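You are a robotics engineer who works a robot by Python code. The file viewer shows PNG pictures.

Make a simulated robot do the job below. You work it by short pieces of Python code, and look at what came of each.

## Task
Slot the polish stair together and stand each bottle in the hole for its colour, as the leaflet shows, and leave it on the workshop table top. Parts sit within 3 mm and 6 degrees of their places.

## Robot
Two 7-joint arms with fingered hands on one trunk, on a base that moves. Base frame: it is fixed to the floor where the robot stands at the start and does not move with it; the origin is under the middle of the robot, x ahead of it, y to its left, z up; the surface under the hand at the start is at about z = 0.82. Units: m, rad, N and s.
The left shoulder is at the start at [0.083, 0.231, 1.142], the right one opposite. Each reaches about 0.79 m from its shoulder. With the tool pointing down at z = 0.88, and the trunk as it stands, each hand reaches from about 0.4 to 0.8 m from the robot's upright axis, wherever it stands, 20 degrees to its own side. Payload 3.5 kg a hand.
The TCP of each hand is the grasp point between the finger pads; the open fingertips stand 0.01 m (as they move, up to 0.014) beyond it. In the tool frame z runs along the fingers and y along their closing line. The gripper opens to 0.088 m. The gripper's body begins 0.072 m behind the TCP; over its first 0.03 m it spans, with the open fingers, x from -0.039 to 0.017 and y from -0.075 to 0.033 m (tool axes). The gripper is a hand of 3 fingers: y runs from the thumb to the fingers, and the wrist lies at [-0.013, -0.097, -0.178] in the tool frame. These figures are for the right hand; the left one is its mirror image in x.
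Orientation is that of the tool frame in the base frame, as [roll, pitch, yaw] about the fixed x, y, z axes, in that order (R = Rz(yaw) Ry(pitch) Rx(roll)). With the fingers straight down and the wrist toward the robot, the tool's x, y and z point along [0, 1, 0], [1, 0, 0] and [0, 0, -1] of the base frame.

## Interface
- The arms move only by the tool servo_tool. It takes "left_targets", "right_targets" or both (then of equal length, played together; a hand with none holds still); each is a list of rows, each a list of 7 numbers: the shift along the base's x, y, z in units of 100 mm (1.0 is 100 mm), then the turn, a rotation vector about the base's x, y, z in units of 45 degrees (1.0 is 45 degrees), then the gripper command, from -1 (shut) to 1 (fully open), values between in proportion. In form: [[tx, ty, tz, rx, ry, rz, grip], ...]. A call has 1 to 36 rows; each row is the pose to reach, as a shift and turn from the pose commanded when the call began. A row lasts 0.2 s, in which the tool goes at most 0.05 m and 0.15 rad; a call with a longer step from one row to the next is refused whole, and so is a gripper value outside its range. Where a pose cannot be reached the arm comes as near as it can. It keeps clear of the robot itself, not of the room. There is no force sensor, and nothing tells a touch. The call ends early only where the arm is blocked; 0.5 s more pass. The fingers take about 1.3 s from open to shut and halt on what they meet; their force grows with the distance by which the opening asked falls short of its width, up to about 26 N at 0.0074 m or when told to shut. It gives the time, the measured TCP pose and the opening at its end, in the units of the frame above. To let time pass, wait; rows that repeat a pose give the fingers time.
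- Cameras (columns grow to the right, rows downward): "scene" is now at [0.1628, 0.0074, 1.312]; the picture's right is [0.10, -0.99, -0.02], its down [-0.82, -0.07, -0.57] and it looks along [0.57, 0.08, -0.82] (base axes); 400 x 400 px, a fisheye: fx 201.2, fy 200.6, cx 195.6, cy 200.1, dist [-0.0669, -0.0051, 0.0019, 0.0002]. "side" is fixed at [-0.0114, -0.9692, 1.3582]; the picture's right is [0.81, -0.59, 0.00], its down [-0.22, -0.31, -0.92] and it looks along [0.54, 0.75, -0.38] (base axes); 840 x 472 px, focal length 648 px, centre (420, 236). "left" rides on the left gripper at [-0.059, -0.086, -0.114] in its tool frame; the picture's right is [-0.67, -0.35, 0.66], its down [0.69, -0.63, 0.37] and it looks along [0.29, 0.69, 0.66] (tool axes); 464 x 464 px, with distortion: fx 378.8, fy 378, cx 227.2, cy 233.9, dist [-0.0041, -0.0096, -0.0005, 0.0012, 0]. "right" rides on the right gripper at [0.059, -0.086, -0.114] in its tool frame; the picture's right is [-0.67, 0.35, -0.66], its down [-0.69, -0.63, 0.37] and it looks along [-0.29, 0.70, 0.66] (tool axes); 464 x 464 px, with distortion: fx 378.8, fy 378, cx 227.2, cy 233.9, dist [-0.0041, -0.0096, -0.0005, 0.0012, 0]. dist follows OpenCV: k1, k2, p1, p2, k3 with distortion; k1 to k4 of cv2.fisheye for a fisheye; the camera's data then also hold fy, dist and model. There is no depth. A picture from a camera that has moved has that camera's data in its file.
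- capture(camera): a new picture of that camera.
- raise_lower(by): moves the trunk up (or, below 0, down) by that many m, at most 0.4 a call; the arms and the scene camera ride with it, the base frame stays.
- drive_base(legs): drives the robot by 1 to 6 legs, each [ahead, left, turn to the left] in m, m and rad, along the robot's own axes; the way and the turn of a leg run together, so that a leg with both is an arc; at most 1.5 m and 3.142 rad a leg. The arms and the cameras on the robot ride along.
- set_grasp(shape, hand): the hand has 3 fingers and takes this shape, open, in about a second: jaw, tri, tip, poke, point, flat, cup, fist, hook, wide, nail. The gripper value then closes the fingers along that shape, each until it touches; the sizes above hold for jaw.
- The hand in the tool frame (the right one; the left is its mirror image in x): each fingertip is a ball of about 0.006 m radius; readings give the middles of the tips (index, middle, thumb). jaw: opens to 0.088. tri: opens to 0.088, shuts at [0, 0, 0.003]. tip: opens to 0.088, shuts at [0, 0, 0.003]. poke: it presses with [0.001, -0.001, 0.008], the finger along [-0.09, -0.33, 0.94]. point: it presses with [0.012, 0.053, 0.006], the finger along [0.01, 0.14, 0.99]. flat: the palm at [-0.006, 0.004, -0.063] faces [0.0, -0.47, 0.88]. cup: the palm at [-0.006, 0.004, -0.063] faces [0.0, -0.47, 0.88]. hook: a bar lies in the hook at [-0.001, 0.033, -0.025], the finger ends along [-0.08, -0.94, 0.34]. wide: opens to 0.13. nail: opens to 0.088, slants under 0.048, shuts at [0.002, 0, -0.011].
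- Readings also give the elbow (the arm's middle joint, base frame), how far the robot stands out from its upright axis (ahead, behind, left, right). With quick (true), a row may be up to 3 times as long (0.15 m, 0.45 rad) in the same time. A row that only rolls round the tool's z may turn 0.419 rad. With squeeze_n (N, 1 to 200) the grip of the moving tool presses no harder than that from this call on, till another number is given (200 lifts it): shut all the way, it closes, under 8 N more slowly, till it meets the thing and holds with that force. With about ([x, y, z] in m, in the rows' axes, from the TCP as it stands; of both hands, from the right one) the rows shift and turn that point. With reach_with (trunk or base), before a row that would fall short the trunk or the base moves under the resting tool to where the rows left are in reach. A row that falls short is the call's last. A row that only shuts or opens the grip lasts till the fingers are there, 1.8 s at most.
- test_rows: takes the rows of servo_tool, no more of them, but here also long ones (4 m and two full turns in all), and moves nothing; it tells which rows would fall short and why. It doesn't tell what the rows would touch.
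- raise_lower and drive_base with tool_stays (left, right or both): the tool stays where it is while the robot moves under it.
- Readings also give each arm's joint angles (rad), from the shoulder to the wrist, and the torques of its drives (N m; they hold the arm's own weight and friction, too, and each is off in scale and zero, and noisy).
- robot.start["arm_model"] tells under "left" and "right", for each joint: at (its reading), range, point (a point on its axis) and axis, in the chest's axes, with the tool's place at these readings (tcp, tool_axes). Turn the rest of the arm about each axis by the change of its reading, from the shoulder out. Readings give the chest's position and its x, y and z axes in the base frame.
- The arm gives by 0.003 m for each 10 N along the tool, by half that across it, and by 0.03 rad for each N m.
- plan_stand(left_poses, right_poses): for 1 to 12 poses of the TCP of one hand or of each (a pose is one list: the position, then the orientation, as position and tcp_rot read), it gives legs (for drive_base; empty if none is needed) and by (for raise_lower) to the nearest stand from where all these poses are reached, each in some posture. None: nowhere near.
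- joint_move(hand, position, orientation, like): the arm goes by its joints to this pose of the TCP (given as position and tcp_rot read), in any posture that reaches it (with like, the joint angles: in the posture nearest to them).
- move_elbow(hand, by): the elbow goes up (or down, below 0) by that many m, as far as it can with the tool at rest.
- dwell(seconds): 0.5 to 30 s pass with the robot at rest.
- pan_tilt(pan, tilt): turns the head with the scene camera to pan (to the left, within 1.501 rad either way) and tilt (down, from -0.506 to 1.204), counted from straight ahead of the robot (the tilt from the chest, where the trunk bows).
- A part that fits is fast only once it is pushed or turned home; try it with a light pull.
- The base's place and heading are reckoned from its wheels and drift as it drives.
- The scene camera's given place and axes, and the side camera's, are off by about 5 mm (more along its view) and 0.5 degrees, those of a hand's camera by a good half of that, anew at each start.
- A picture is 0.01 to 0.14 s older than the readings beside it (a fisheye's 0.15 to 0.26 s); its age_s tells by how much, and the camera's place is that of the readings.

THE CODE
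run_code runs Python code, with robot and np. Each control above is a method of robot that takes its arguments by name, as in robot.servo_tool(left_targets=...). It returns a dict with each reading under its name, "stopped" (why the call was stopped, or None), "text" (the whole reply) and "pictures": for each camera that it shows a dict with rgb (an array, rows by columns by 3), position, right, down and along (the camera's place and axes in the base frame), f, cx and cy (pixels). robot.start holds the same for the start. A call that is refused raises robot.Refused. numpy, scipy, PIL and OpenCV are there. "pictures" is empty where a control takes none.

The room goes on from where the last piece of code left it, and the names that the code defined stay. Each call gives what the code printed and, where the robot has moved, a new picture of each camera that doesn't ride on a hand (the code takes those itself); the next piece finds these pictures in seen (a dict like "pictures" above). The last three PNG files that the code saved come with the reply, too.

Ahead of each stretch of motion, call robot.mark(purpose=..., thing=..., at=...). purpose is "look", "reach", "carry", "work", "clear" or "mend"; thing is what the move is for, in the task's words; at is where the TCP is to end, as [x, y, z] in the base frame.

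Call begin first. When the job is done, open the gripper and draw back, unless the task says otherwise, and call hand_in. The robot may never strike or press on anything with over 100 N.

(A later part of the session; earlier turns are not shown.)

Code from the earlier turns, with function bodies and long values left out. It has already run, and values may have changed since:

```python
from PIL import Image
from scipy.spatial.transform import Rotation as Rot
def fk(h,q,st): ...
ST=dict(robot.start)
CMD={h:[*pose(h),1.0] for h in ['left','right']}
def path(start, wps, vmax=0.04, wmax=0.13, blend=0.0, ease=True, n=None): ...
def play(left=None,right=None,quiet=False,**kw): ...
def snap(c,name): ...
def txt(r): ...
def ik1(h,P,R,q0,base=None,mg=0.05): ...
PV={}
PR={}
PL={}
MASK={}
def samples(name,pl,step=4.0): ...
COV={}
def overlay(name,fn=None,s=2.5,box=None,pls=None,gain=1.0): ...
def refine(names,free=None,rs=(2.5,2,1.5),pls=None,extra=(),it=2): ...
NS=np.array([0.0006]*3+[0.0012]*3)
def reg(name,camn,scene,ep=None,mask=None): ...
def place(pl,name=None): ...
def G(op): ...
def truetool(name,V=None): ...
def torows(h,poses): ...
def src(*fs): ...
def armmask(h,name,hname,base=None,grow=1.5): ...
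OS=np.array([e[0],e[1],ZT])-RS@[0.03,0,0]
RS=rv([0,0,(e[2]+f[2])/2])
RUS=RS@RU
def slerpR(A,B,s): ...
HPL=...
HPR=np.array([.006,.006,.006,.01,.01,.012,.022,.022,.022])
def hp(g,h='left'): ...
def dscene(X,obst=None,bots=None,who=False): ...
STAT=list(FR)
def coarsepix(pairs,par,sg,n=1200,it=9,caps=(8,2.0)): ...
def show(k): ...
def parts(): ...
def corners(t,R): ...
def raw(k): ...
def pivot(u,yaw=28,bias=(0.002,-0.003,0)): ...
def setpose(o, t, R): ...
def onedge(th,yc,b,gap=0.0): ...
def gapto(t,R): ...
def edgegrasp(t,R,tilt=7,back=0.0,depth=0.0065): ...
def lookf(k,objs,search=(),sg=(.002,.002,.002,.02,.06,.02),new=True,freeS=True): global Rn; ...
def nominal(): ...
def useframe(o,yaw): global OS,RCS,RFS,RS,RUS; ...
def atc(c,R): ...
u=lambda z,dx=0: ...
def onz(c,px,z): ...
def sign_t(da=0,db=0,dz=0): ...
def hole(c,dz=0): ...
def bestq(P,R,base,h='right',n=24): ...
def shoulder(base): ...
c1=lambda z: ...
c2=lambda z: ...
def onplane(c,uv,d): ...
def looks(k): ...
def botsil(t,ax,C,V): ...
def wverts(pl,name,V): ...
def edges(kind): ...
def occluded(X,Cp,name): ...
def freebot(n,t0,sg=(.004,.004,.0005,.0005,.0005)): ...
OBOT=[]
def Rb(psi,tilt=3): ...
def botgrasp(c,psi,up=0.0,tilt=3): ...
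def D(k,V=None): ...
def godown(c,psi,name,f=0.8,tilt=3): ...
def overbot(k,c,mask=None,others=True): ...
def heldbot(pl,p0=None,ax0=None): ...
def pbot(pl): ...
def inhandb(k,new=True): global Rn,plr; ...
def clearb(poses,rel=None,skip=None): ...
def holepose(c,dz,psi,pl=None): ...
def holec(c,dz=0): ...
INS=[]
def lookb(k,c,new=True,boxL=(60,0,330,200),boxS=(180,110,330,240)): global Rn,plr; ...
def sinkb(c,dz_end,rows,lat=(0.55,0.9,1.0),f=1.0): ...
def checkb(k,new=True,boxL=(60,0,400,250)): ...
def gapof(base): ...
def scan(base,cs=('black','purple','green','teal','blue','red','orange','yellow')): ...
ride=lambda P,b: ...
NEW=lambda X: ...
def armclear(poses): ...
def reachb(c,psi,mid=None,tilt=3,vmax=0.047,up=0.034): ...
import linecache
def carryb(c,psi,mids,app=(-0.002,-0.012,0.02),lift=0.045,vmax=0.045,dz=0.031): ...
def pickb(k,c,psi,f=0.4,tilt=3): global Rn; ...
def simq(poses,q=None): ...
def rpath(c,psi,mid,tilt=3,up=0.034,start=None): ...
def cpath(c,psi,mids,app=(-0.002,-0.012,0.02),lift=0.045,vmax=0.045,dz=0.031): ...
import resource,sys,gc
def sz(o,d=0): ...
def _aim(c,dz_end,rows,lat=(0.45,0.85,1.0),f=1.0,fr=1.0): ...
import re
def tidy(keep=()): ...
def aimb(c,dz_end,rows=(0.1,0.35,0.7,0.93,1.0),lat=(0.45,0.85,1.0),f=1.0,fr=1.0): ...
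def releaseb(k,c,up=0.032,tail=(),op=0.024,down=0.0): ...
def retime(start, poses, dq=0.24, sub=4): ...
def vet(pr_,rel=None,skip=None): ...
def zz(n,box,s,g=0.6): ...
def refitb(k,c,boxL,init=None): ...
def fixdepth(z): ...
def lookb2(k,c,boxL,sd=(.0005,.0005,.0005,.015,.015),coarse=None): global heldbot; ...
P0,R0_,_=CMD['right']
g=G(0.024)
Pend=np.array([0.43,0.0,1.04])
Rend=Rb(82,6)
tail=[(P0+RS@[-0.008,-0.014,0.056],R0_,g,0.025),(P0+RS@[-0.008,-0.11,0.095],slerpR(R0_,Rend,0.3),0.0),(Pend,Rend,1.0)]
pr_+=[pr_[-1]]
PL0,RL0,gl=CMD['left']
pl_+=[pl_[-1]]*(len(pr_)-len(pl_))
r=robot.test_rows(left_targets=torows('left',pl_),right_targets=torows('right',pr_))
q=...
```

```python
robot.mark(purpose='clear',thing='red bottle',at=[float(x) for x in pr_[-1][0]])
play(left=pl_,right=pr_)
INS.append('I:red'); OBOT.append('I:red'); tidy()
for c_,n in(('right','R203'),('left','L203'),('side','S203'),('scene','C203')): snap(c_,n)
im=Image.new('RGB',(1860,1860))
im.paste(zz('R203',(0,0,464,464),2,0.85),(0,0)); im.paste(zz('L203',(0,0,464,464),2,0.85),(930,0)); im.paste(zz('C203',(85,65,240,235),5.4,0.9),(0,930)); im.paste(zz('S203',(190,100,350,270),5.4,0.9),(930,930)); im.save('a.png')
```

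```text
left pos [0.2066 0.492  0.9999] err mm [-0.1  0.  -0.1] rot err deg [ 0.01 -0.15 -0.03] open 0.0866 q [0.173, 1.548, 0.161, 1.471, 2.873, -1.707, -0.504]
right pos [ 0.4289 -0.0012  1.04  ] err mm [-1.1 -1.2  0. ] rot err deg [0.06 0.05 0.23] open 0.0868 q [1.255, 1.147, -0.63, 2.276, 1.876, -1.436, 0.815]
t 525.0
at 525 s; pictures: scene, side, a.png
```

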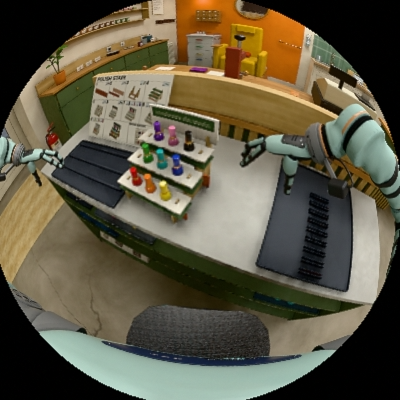

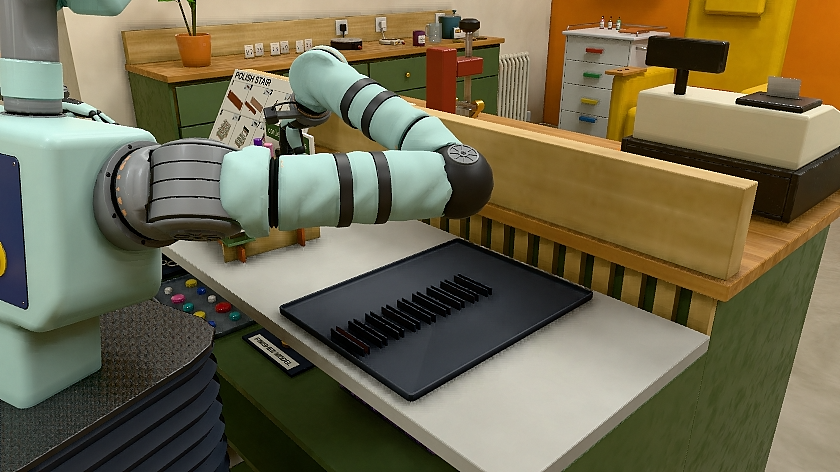

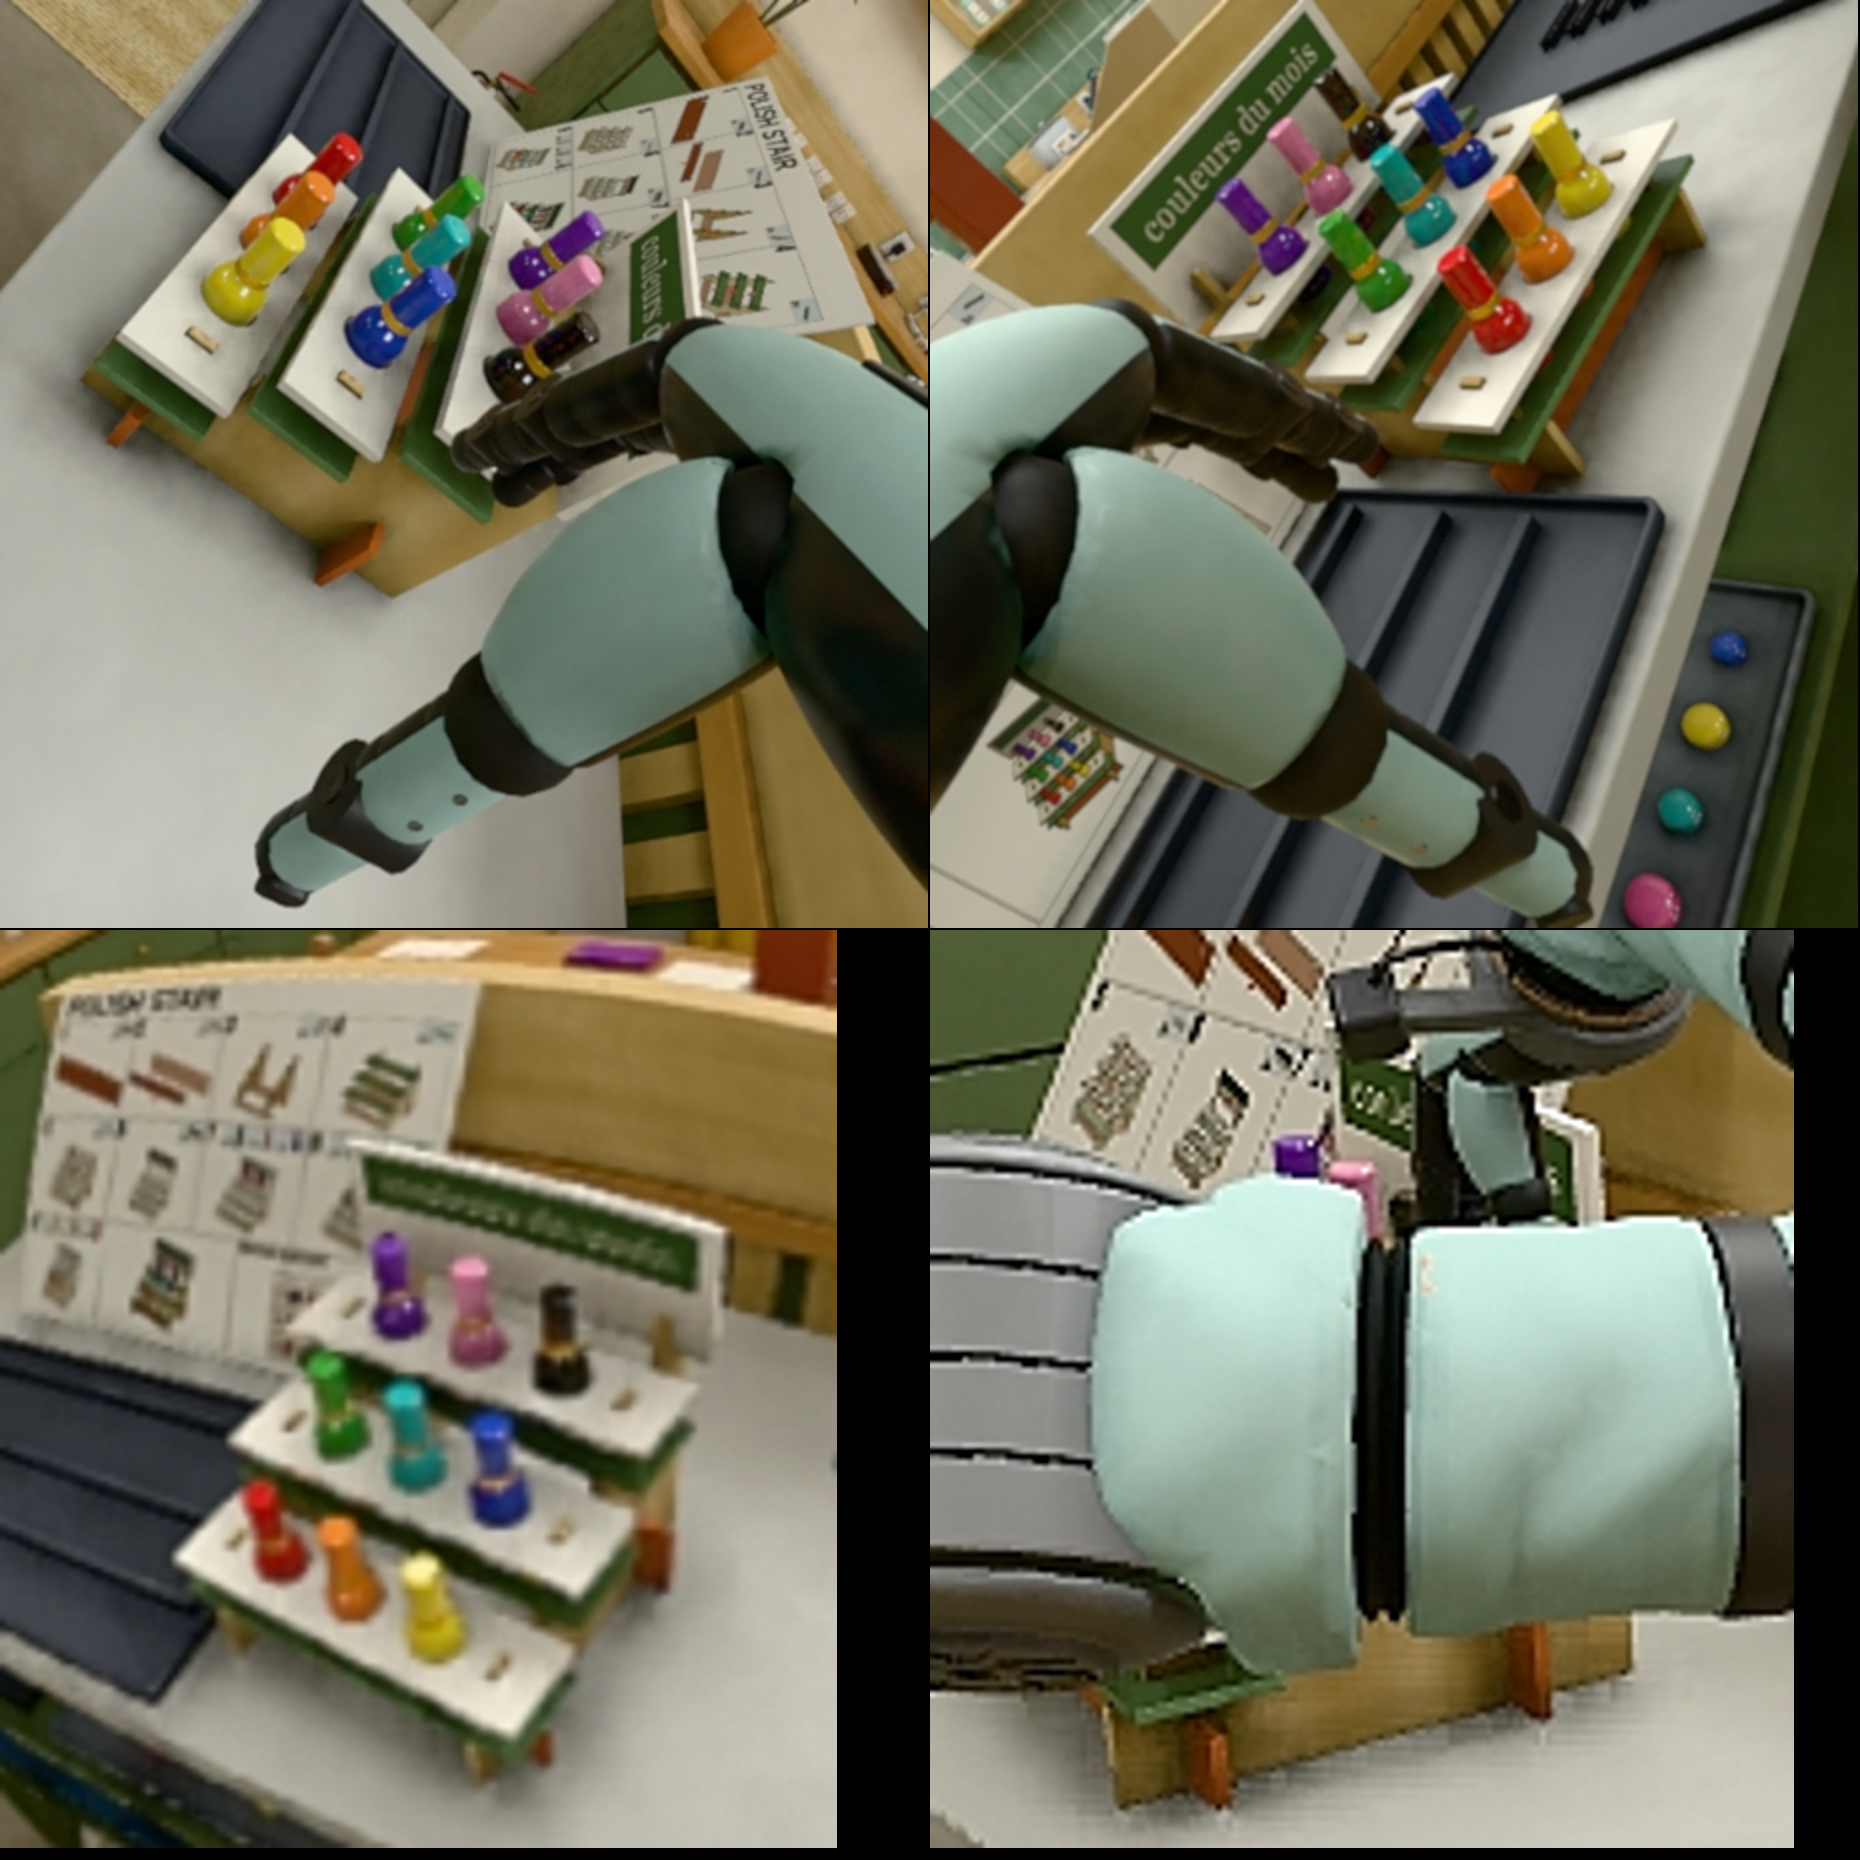

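```python
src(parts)
from PIL import ImageDraw
def polymask(pts):
    m=Image.new('L',(464,464),0); ImageDraw.Draw(m).polygon(pts,fill=1); return np.array(m,bool)
mr=polymask([(464,175),(350,152),(290,175),(218,218),(240,258),(268,258),(225,330),(120,420),(140,464),(464,464)])
ml=polymask([(0,160),(95,145),(170,180),(232,215),(205,256),(175,256),(225,330),(340,420),(330,464),(0,464)])
sc_=STAT+INS
for n,cam,m in(('R203','right',mr),('L203','left',ml)):
    reg(n,cam,sc_,None,m); PR['pic:'+n]=(np.zeros(6),NS*2.5); PV['pic:'+n][:]=0
    coarsepix([(n,o) for o in STAT],'pic:'+n,(.002,.002,.002,.003,.003,.003))
refine(['R203','L203'],free=lambda n:n in('pic:R203','pic:L203'),rs=(2.5,2),pls=STAT)
refine(['R203','L203'],free=lambda n:n in['pic:R203','pic:L203']+INS,rs=(2,1.5))
for b in INS: print(b,((place(b)[0]-holec(b[2:]))@RS*1e3).round(1),np.degrees(PV[b][3:]).round(1))
print(STAT)
im=Image.new('RGB',(1860,1500)); im.paste(overlay('R203',s=2.8,box=(30,40,362,320),gain=1.2),(0,0)); im.paste(overlay('L203',s=2.8,box=(70,0,402,280),gain=1.2),(930,0))
im.paste(zz('R158',(150,190,260,300),6,0.85),(0,800)); im.paste(zz('R161',(160,235,240,315),8,0.85),(680,800)); im.paste(zz('L203',(20,340,105,425),6,0.85),(1340,800)); im.save('a.png')
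```

```text
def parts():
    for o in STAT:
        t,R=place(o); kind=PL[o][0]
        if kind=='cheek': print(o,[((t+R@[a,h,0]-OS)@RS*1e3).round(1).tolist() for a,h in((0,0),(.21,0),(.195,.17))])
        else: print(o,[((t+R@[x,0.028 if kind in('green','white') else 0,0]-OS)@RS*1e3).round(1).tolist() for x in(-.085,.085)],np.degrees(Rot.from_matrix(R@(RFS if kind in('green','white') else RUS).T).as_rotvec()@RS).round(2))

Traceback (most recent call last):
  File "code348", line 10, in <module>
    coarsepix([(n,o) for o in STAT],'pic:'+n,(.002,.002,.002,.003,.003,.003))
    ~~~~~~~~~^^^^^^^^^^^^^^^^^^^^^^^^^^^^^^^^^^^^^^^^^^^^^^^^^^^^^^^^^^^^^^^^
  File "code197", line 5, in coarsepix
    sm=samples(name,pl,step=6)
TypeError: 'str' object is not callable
at 525 s; pictures: none, as the robot has not moved
```

```python
import ast
found=[]
for i in range(1,400):
    s=''.join(linecache.getlines('code%d'%i))
    if re.search(r'^def cam\(',s,re.M):
        for node in ast.parse(s).body:
            if isinstance(node,ast.FunctionDef) and node.name=='cam': found.append((i,ast.get_source_segment(s,node)))
print([i for i,_ in found]); print(found[-1][1]); exec(found[-1][1],globals())
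for n,cn,m in(('R203','right',mr),('L203','left',ml)):
    reg(n,cn,sc_,None,m); PR['pic:'+n]=(np.zeros(6),NS*2.5); PV['pic:'+n][:]=0
    coarsepix([(n,o) for o in STAT],'pic:'+n,(.002,.002,.002,.003,.003,.003))
refine(['R203','L203'],free=lambda n:n in('pic:R203','pic:L203'),rs=(2.5,2),pls=STAT)
refine(['R203','L203'],free=lambda n:n in['pic:R203','pic:L203']+INS,rs=(2,1.5))
for b in INS: print(b,((place(b)[0]-holec(b[2:]))@RS*1e3).round(1),np.degrees(PV[b][3:]).round(1))
parts()
im=Image.new('RGB',(1860,1500)); im.paste(overlay('R203',s=2.8,box=(30,40,362,320),gain=1.2),(0,0)); im.paste(overlay('L203',s=2.8,box=(70,0,402,280),gain=1.2),(930,0))
im.paste(zz('R158',(150,190,260,300),6,0.85),(0,800)); im.paste(zz('R161',(160,235,240,315),8,0.85),(680,800)); im.paste(zz('L203',(20,340,105,425),6,0.85),(1340,800)); im.save('a.png')
```

```text
[]
Traceback (most recent call last):
  File "code349", line 8, in <module>
    print([i for i,_ in found]); print(found[-1][1]); exec(found[-1][1],globals())
                                       ~~~~~^^^^
IndexError: list index out of range
at 525 s; pictures: none, as the robot has not moved
```

```python
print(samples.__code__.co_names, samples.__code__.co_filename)
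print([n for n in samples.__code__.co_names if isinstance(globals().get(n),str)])
have=[i for i in range(1,400) if linecache.getlines('code%d'%i)]; print(len(have),have[:5],have[-5:])
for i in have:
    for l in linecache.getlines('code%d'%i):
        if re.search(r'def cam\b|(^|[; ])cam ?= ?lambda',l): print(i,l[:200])
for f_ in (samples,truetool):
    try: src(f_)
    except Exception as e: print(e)
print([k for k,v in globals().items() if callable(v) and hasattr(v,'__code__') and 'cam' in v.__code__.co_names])
print([o for o in gc.get_objects() if type(o).__name__=='function' and o.__name__=='cam'])
```

```text
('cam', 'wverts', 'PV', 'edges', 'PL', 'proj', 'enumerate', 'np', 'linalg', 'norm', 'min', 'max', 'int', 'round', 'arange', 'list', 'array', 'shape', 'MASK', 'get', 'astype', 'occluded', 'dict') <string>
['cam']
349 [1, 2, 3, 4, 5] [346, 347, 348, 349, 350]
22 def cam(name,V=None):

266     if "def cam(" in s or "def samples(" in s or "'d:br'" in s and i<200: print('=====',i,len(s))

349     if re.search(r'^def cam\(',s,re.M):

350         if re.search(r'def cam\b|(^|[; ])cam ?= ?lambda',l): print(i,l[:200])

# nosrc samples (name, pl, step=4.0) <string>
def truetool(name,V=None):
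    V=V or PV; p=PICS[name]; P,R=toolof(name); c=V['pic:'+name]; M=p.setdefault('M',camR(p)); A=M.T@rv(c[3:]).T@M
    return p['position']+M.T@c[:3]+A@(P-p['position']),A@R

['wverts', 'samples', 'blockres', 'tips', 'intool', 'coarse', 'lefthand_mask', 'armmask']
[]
at 525 s; pictures: none, as the robot has not moved
```

```python
L_=linecache.getlines('code22'); i0=[i for i,l in enumerate(L_) if l.startswith('def cam(')][0]; j=i0+1
while L_[j].startswith((' ','\t')): j+=1
camsrc=''.join(L_[i0:j]); print(camsrc)
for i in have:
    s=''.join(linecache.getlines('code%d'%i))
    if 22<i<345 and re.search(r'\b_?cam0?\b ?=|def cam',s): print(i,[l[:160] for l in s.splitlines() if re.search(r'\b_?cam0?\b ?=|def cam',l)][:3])
```

```text
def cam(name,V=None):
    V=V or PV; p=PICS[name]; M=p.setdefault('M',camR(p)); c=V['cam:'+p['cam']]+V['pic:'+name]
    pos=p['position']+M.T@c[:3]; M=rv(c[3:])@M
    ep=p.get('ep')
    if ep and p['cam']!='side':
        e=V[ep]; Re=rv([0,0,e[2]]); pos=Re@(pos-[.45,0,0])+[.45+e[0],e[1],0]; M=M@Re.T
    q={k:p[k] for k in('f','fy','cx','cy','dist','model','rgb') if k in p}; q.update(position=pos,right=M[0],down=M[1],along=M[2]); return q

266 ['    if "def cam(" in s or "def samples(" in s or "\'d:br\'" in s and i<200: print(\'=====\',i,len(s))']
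at 525 s; pictures: none, as the robot has not moved
```

```python
exec(camsrc,globals())
for n,cn,m in(('R203','right',mr),('L203','left',ml)):
    reg(n,cn,sc_,None,m); PR['pic:'+n]=(np.zeros(6),NS*2.5); PV['pic:'+n][:]=0
    coarsepix([(n,o) for o in STAT],'pic:'+n,(.002,.002,.002,.003,.003,.003))
refine(['R203','L203'],free=lambda n:n in('pic:R203','pic:L203'),rs=(2.5,2),pls=STAT)
refine(['R203','L203'],free=lambda n:n in['pic:R203','pic:L203']+INS,rs=(2,1.5))
for b in INS: print(b,((place(b)[0]-holec(b[2:]))@RS*1e3).round(1),np.degrees(PV[b][3:]).round(1))
parts()
im=Image.new('RGB',(1860,1500)); im.paste(overlay('R203',s=2.8,box=(30,40,362,320),gain=1.2),(0,0)); im.paste(overlay('L203',s=2.8,box=(70,0,402,280),gain=1.2),(930,0))
im.paste(zz('R158',(150,190,260,300),6,0.85),(0,800)); im.paste(zz('R161',(160,235,240,315),8,0.85),(680,800)); im.paste(zz('L203',(20,340,105,425),6,0.85),(1340,800)); im.save('a.png')
```

```text
R203 n 721 med px 0.25 in1 0.91 pic mm [-0.92 -0.21  0.86] deg [ 0.05 -0.11  0.14]
L203 n 863 med px 0.19 in1 0.92 pic mm [-0.38 -1.48  0.6 ] deg [ 0.12 -0.15 -0.  ]
R203 n 821 med px 0.26 in1 0.92 pic mm [-0.84 -0.13  0.98] deg [ 0.04 -0.1   0.14]
L203 n 970 med px 0.20 in1 0.92 pic mm [-0.27 -1.47  0.6 ] deg [ 0.12 -0.14 -0.  ]
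I:pink [-0.9 -0.3  0.2] [0.  0.1]
I:black [0.7 0.1 0.5] [-0.7  0.1]
I:purple [-0.6  0.5  0.3] [-0.4 -0.2]
I:blue [1.  0.6 0.4] [-0.2 -0.4]
I:teal [-1.  -0.3 -0. ] [-0.1  0. ]
I:green [-0.5  0.9  0.7] [-0.1 -0.1]
I:yellow [-0.7 -0.9  0.2] [-1.   0.1]
I:orange [-1.  -0.9  0.3] [-0.7  0.1]
I:red [-1.1 -0.   0.5] [-0.2  0.4]
s:cL [[-0.0, 85.4, -0.8], [210.0, 85.6, -0.8], [195.0, 84.8, 169.2]]
s:cR [[0.0, -84.3, -1.1], [210.0, -82.9, -1.1], [195.0, -85.2, 168.9]]
t:railF2 [[30.9, -81.4, -2.2], [29.0, 88.6, 2.0]] [ 1.41 -0.28  0.63]
t:railB2 [[159.2, -86.4, -0.1], [159.4, 83.6, 0.0]] [ 0.04 -0.71 -0.07]
s:g3 [[150.2, 85.1, 114.8], [149.3, -84.9, 115.1]] [-0.11  0.43 -0.3 ]
s:g2 [[89.2, 85.4, 79.3], [89.4, -84.6, 79.2]] [0.06 0.14 0.08]
s:g1 [[29.3, 85.0, 43.3], [29.1, -85.0, 43.2]] [ 0.03 -0.72 -0.07]
s:w3 [[149.8, 85.3, 138.8], [149.8, -84.7, 138.9]] [-0.05  0.05 -0.01]
s:w2 [[90.4, 85.1, 102.6], [90.1, -84.9, 102.8]] [-0.06  0.19 -0.08]
s:w1 [[29.5, 85.2, 66.7], [29.5, -84.8, 66.8]] [-0.02  0.17 -0.  ]
s:sign [[195.0, -84.5, 144.6], [194.5, 85.5, 144.9]] [ 0.11 -0.22  0.15]
at 525 s; pictures: a.png
```

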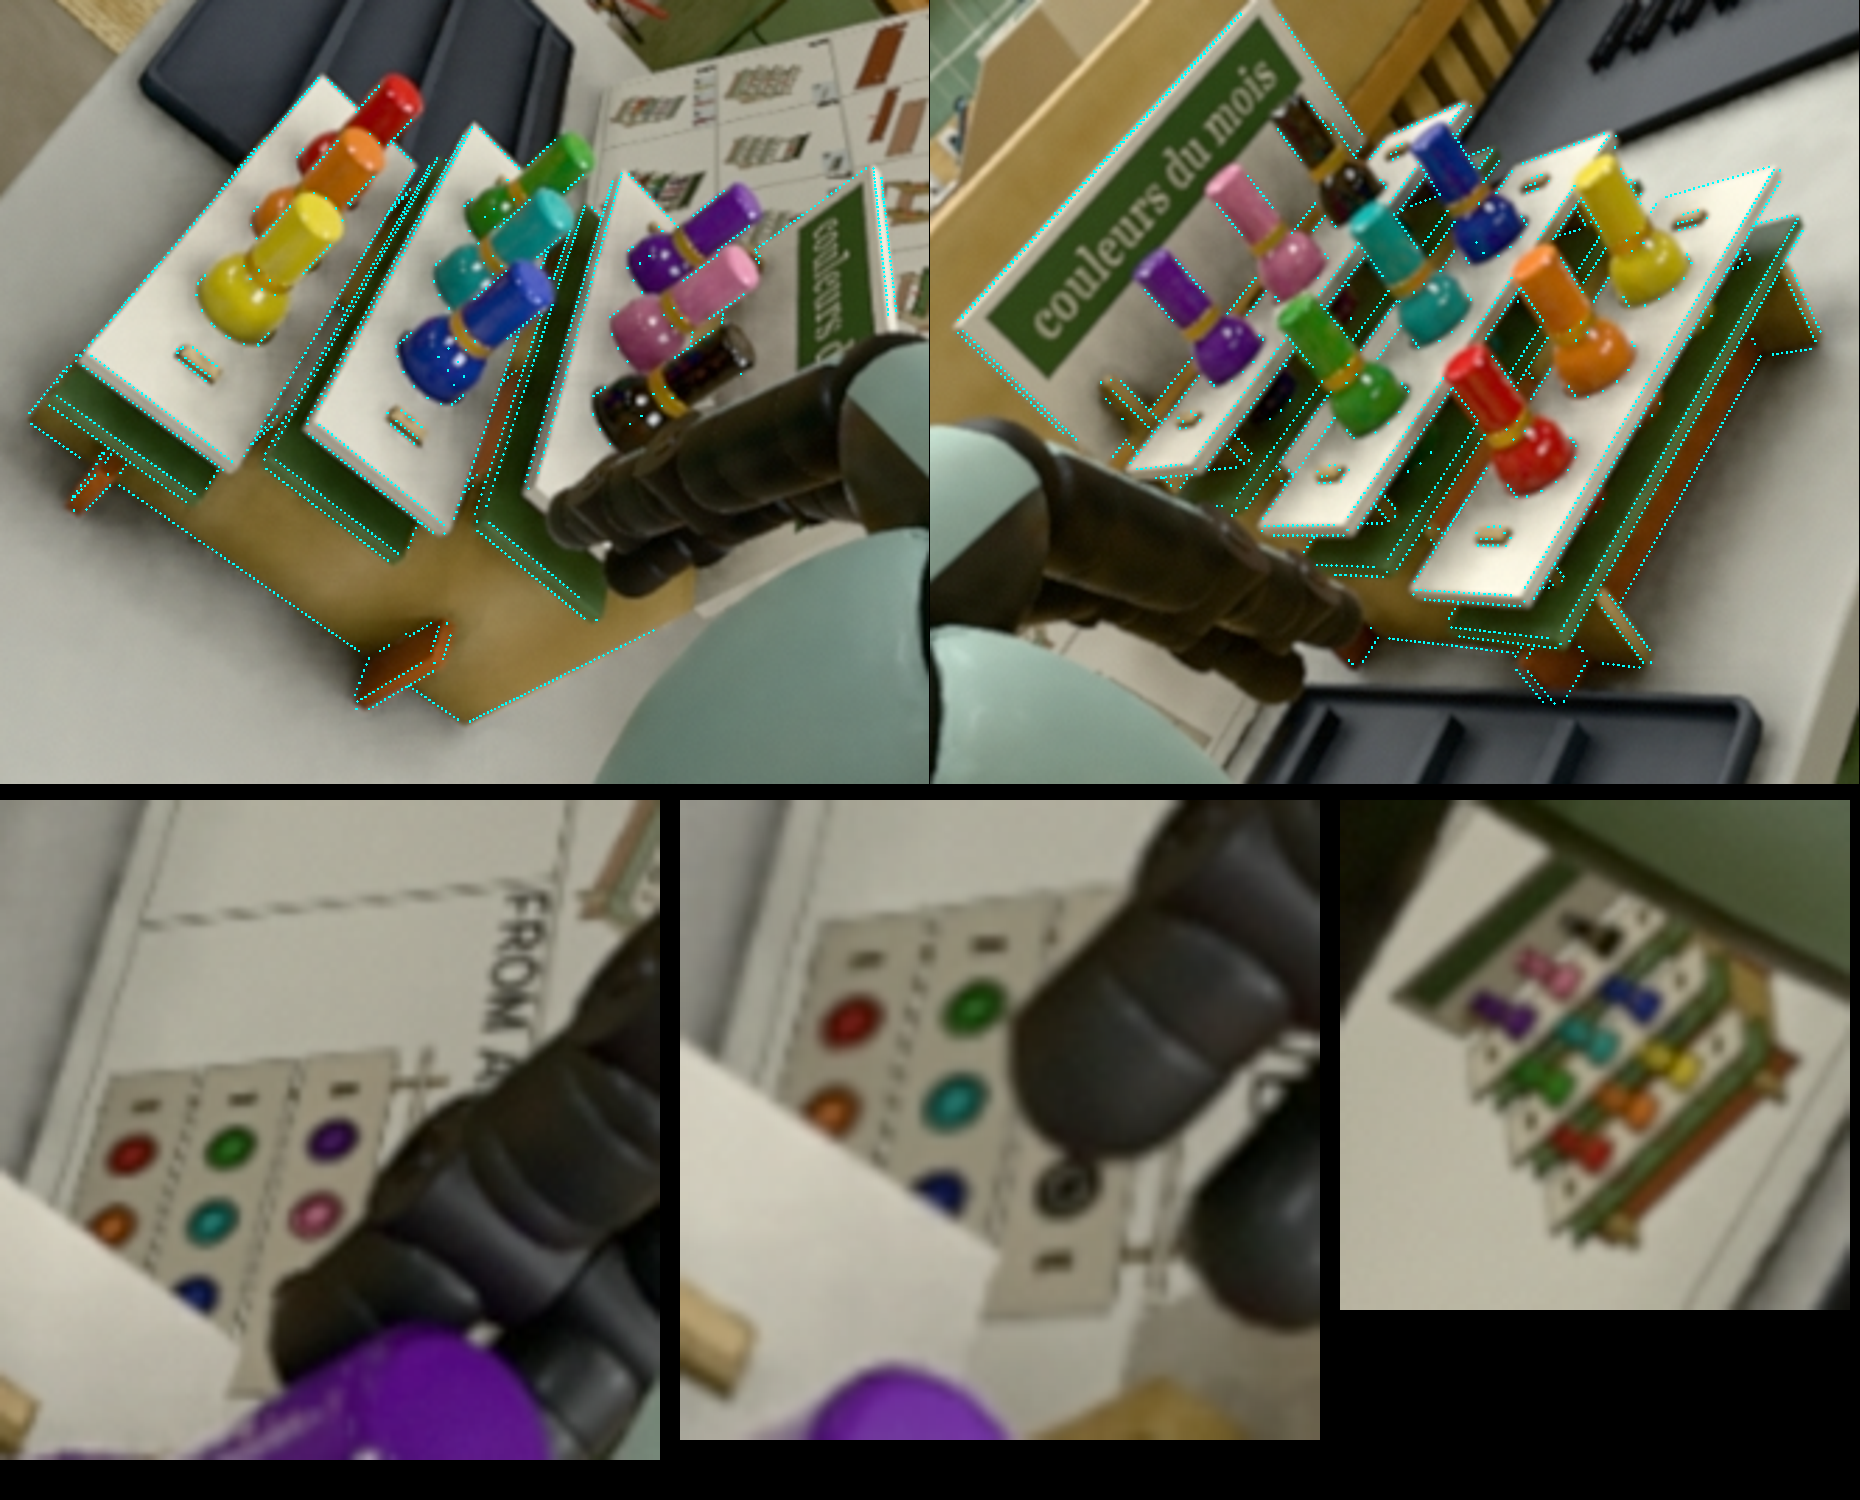

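```python
print(PV['t:railF2'].round(4),PR['t:railF2'],PL['t:railF2'][0],PL['t:railF2'][2]('R203'))
from scipy.optimize import least_squares
o='t:railF2'; e_old=PV[o].copy()
def ends(e):
    PV[o][:]=e; t,R=place(o); return np.array([((t+R@[x,0,0]-OS)@RS*1e3) for x in(-.085,.085)]),np.degrees(Rot.from_matrix(R@RUS.T).as_rotvec()@RS)
sol=least_squares(lambda e:np.r_[(ends(e)[0]-[[30,-85,0],[30,85,0]]).ravel(),ends(e)[1]],e_old,x_scale=1e-3); PV[o][:]=sol.x; print('nominal start',ends(sol.x)[0].round(1))
for n in('S203',): reg(n,'side',sc_); MASK[n]=armmask('right',n,'R203')
im=Image.new('RGB',(1860,1240))
def tiles(y):
    im.paste(overlay('R203',s=10,box=(35,180,97,242),gain=1.5),(0,y)); im.paste(overlay('L203',s=10,box=(270,195,332,257),gain=1.5),(620,y)); im.paste(overlay('L203',s=5,box=(280,95,404,219),gain=1.5),(1240,y))
tiles(0)
PR[o]=(sol.x.copy(),np.array([.003,.003,.003,.03,.03,.03])[:len(sol.x)])
refine(['R203','L203'],free=lambda n:n==o,rs=(2.5,2,1.5),pls=[o]); a_,b_=ends(PV[o].copy()); print(a_.round(1),b_.round(2),COV[o].round(4))
tiles(620); im.save('a.png')
```

```text
[0. 0. 0. 0. 0. 0.] (array([0., 0., 0., 0., 0., 0.]), array([0.003, 0.003, 0.003, 0.04 , 0.04 , 0.02 ])) railF ['t:railF2', 'stair']
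nominal start [[ 30. -85.   0.]
 [ 30.  85.   0.]]
R203 n 825 med px 0.26 in1 0.92 pic mm [-0.84 -0.13  0.98] deg [ 0.04 -0.1   0.14]
L203 n 970 med px 0.19 in1 0.93 pic mm [-0.27 -1.47  0.6 ] deg [ 0.12 -0.14 -0.  ]
[[ 30.3 -85.1   0.3]
 [ 29.9  84.9  -0.3]] [-0.18 -0.13  0.11] [0.0007 0.0006 0.0005 0.0102 0.0172 0.0062]
at 525 s; pictures: a.png
```

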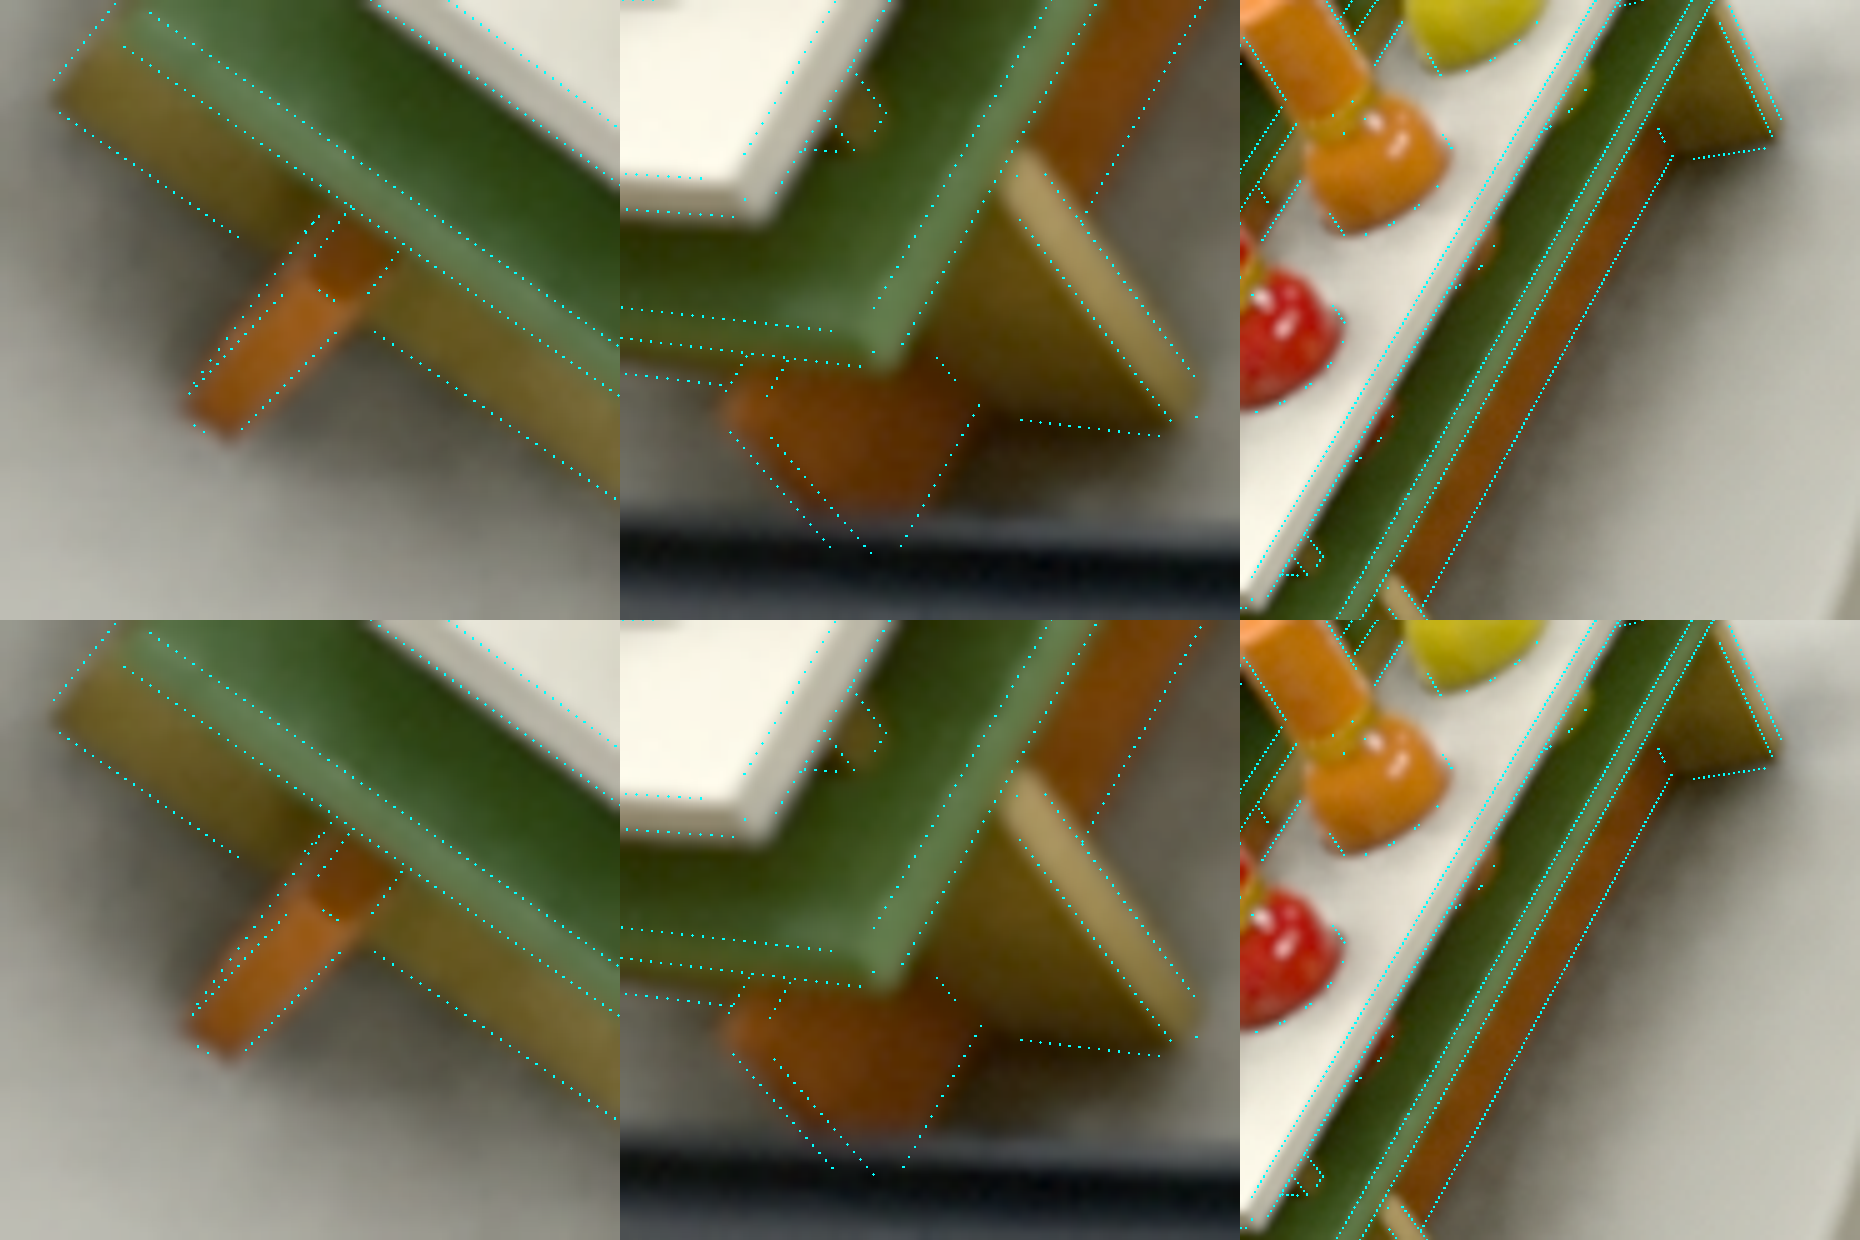

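Request:
hand_in()

```text
Handed in.
```

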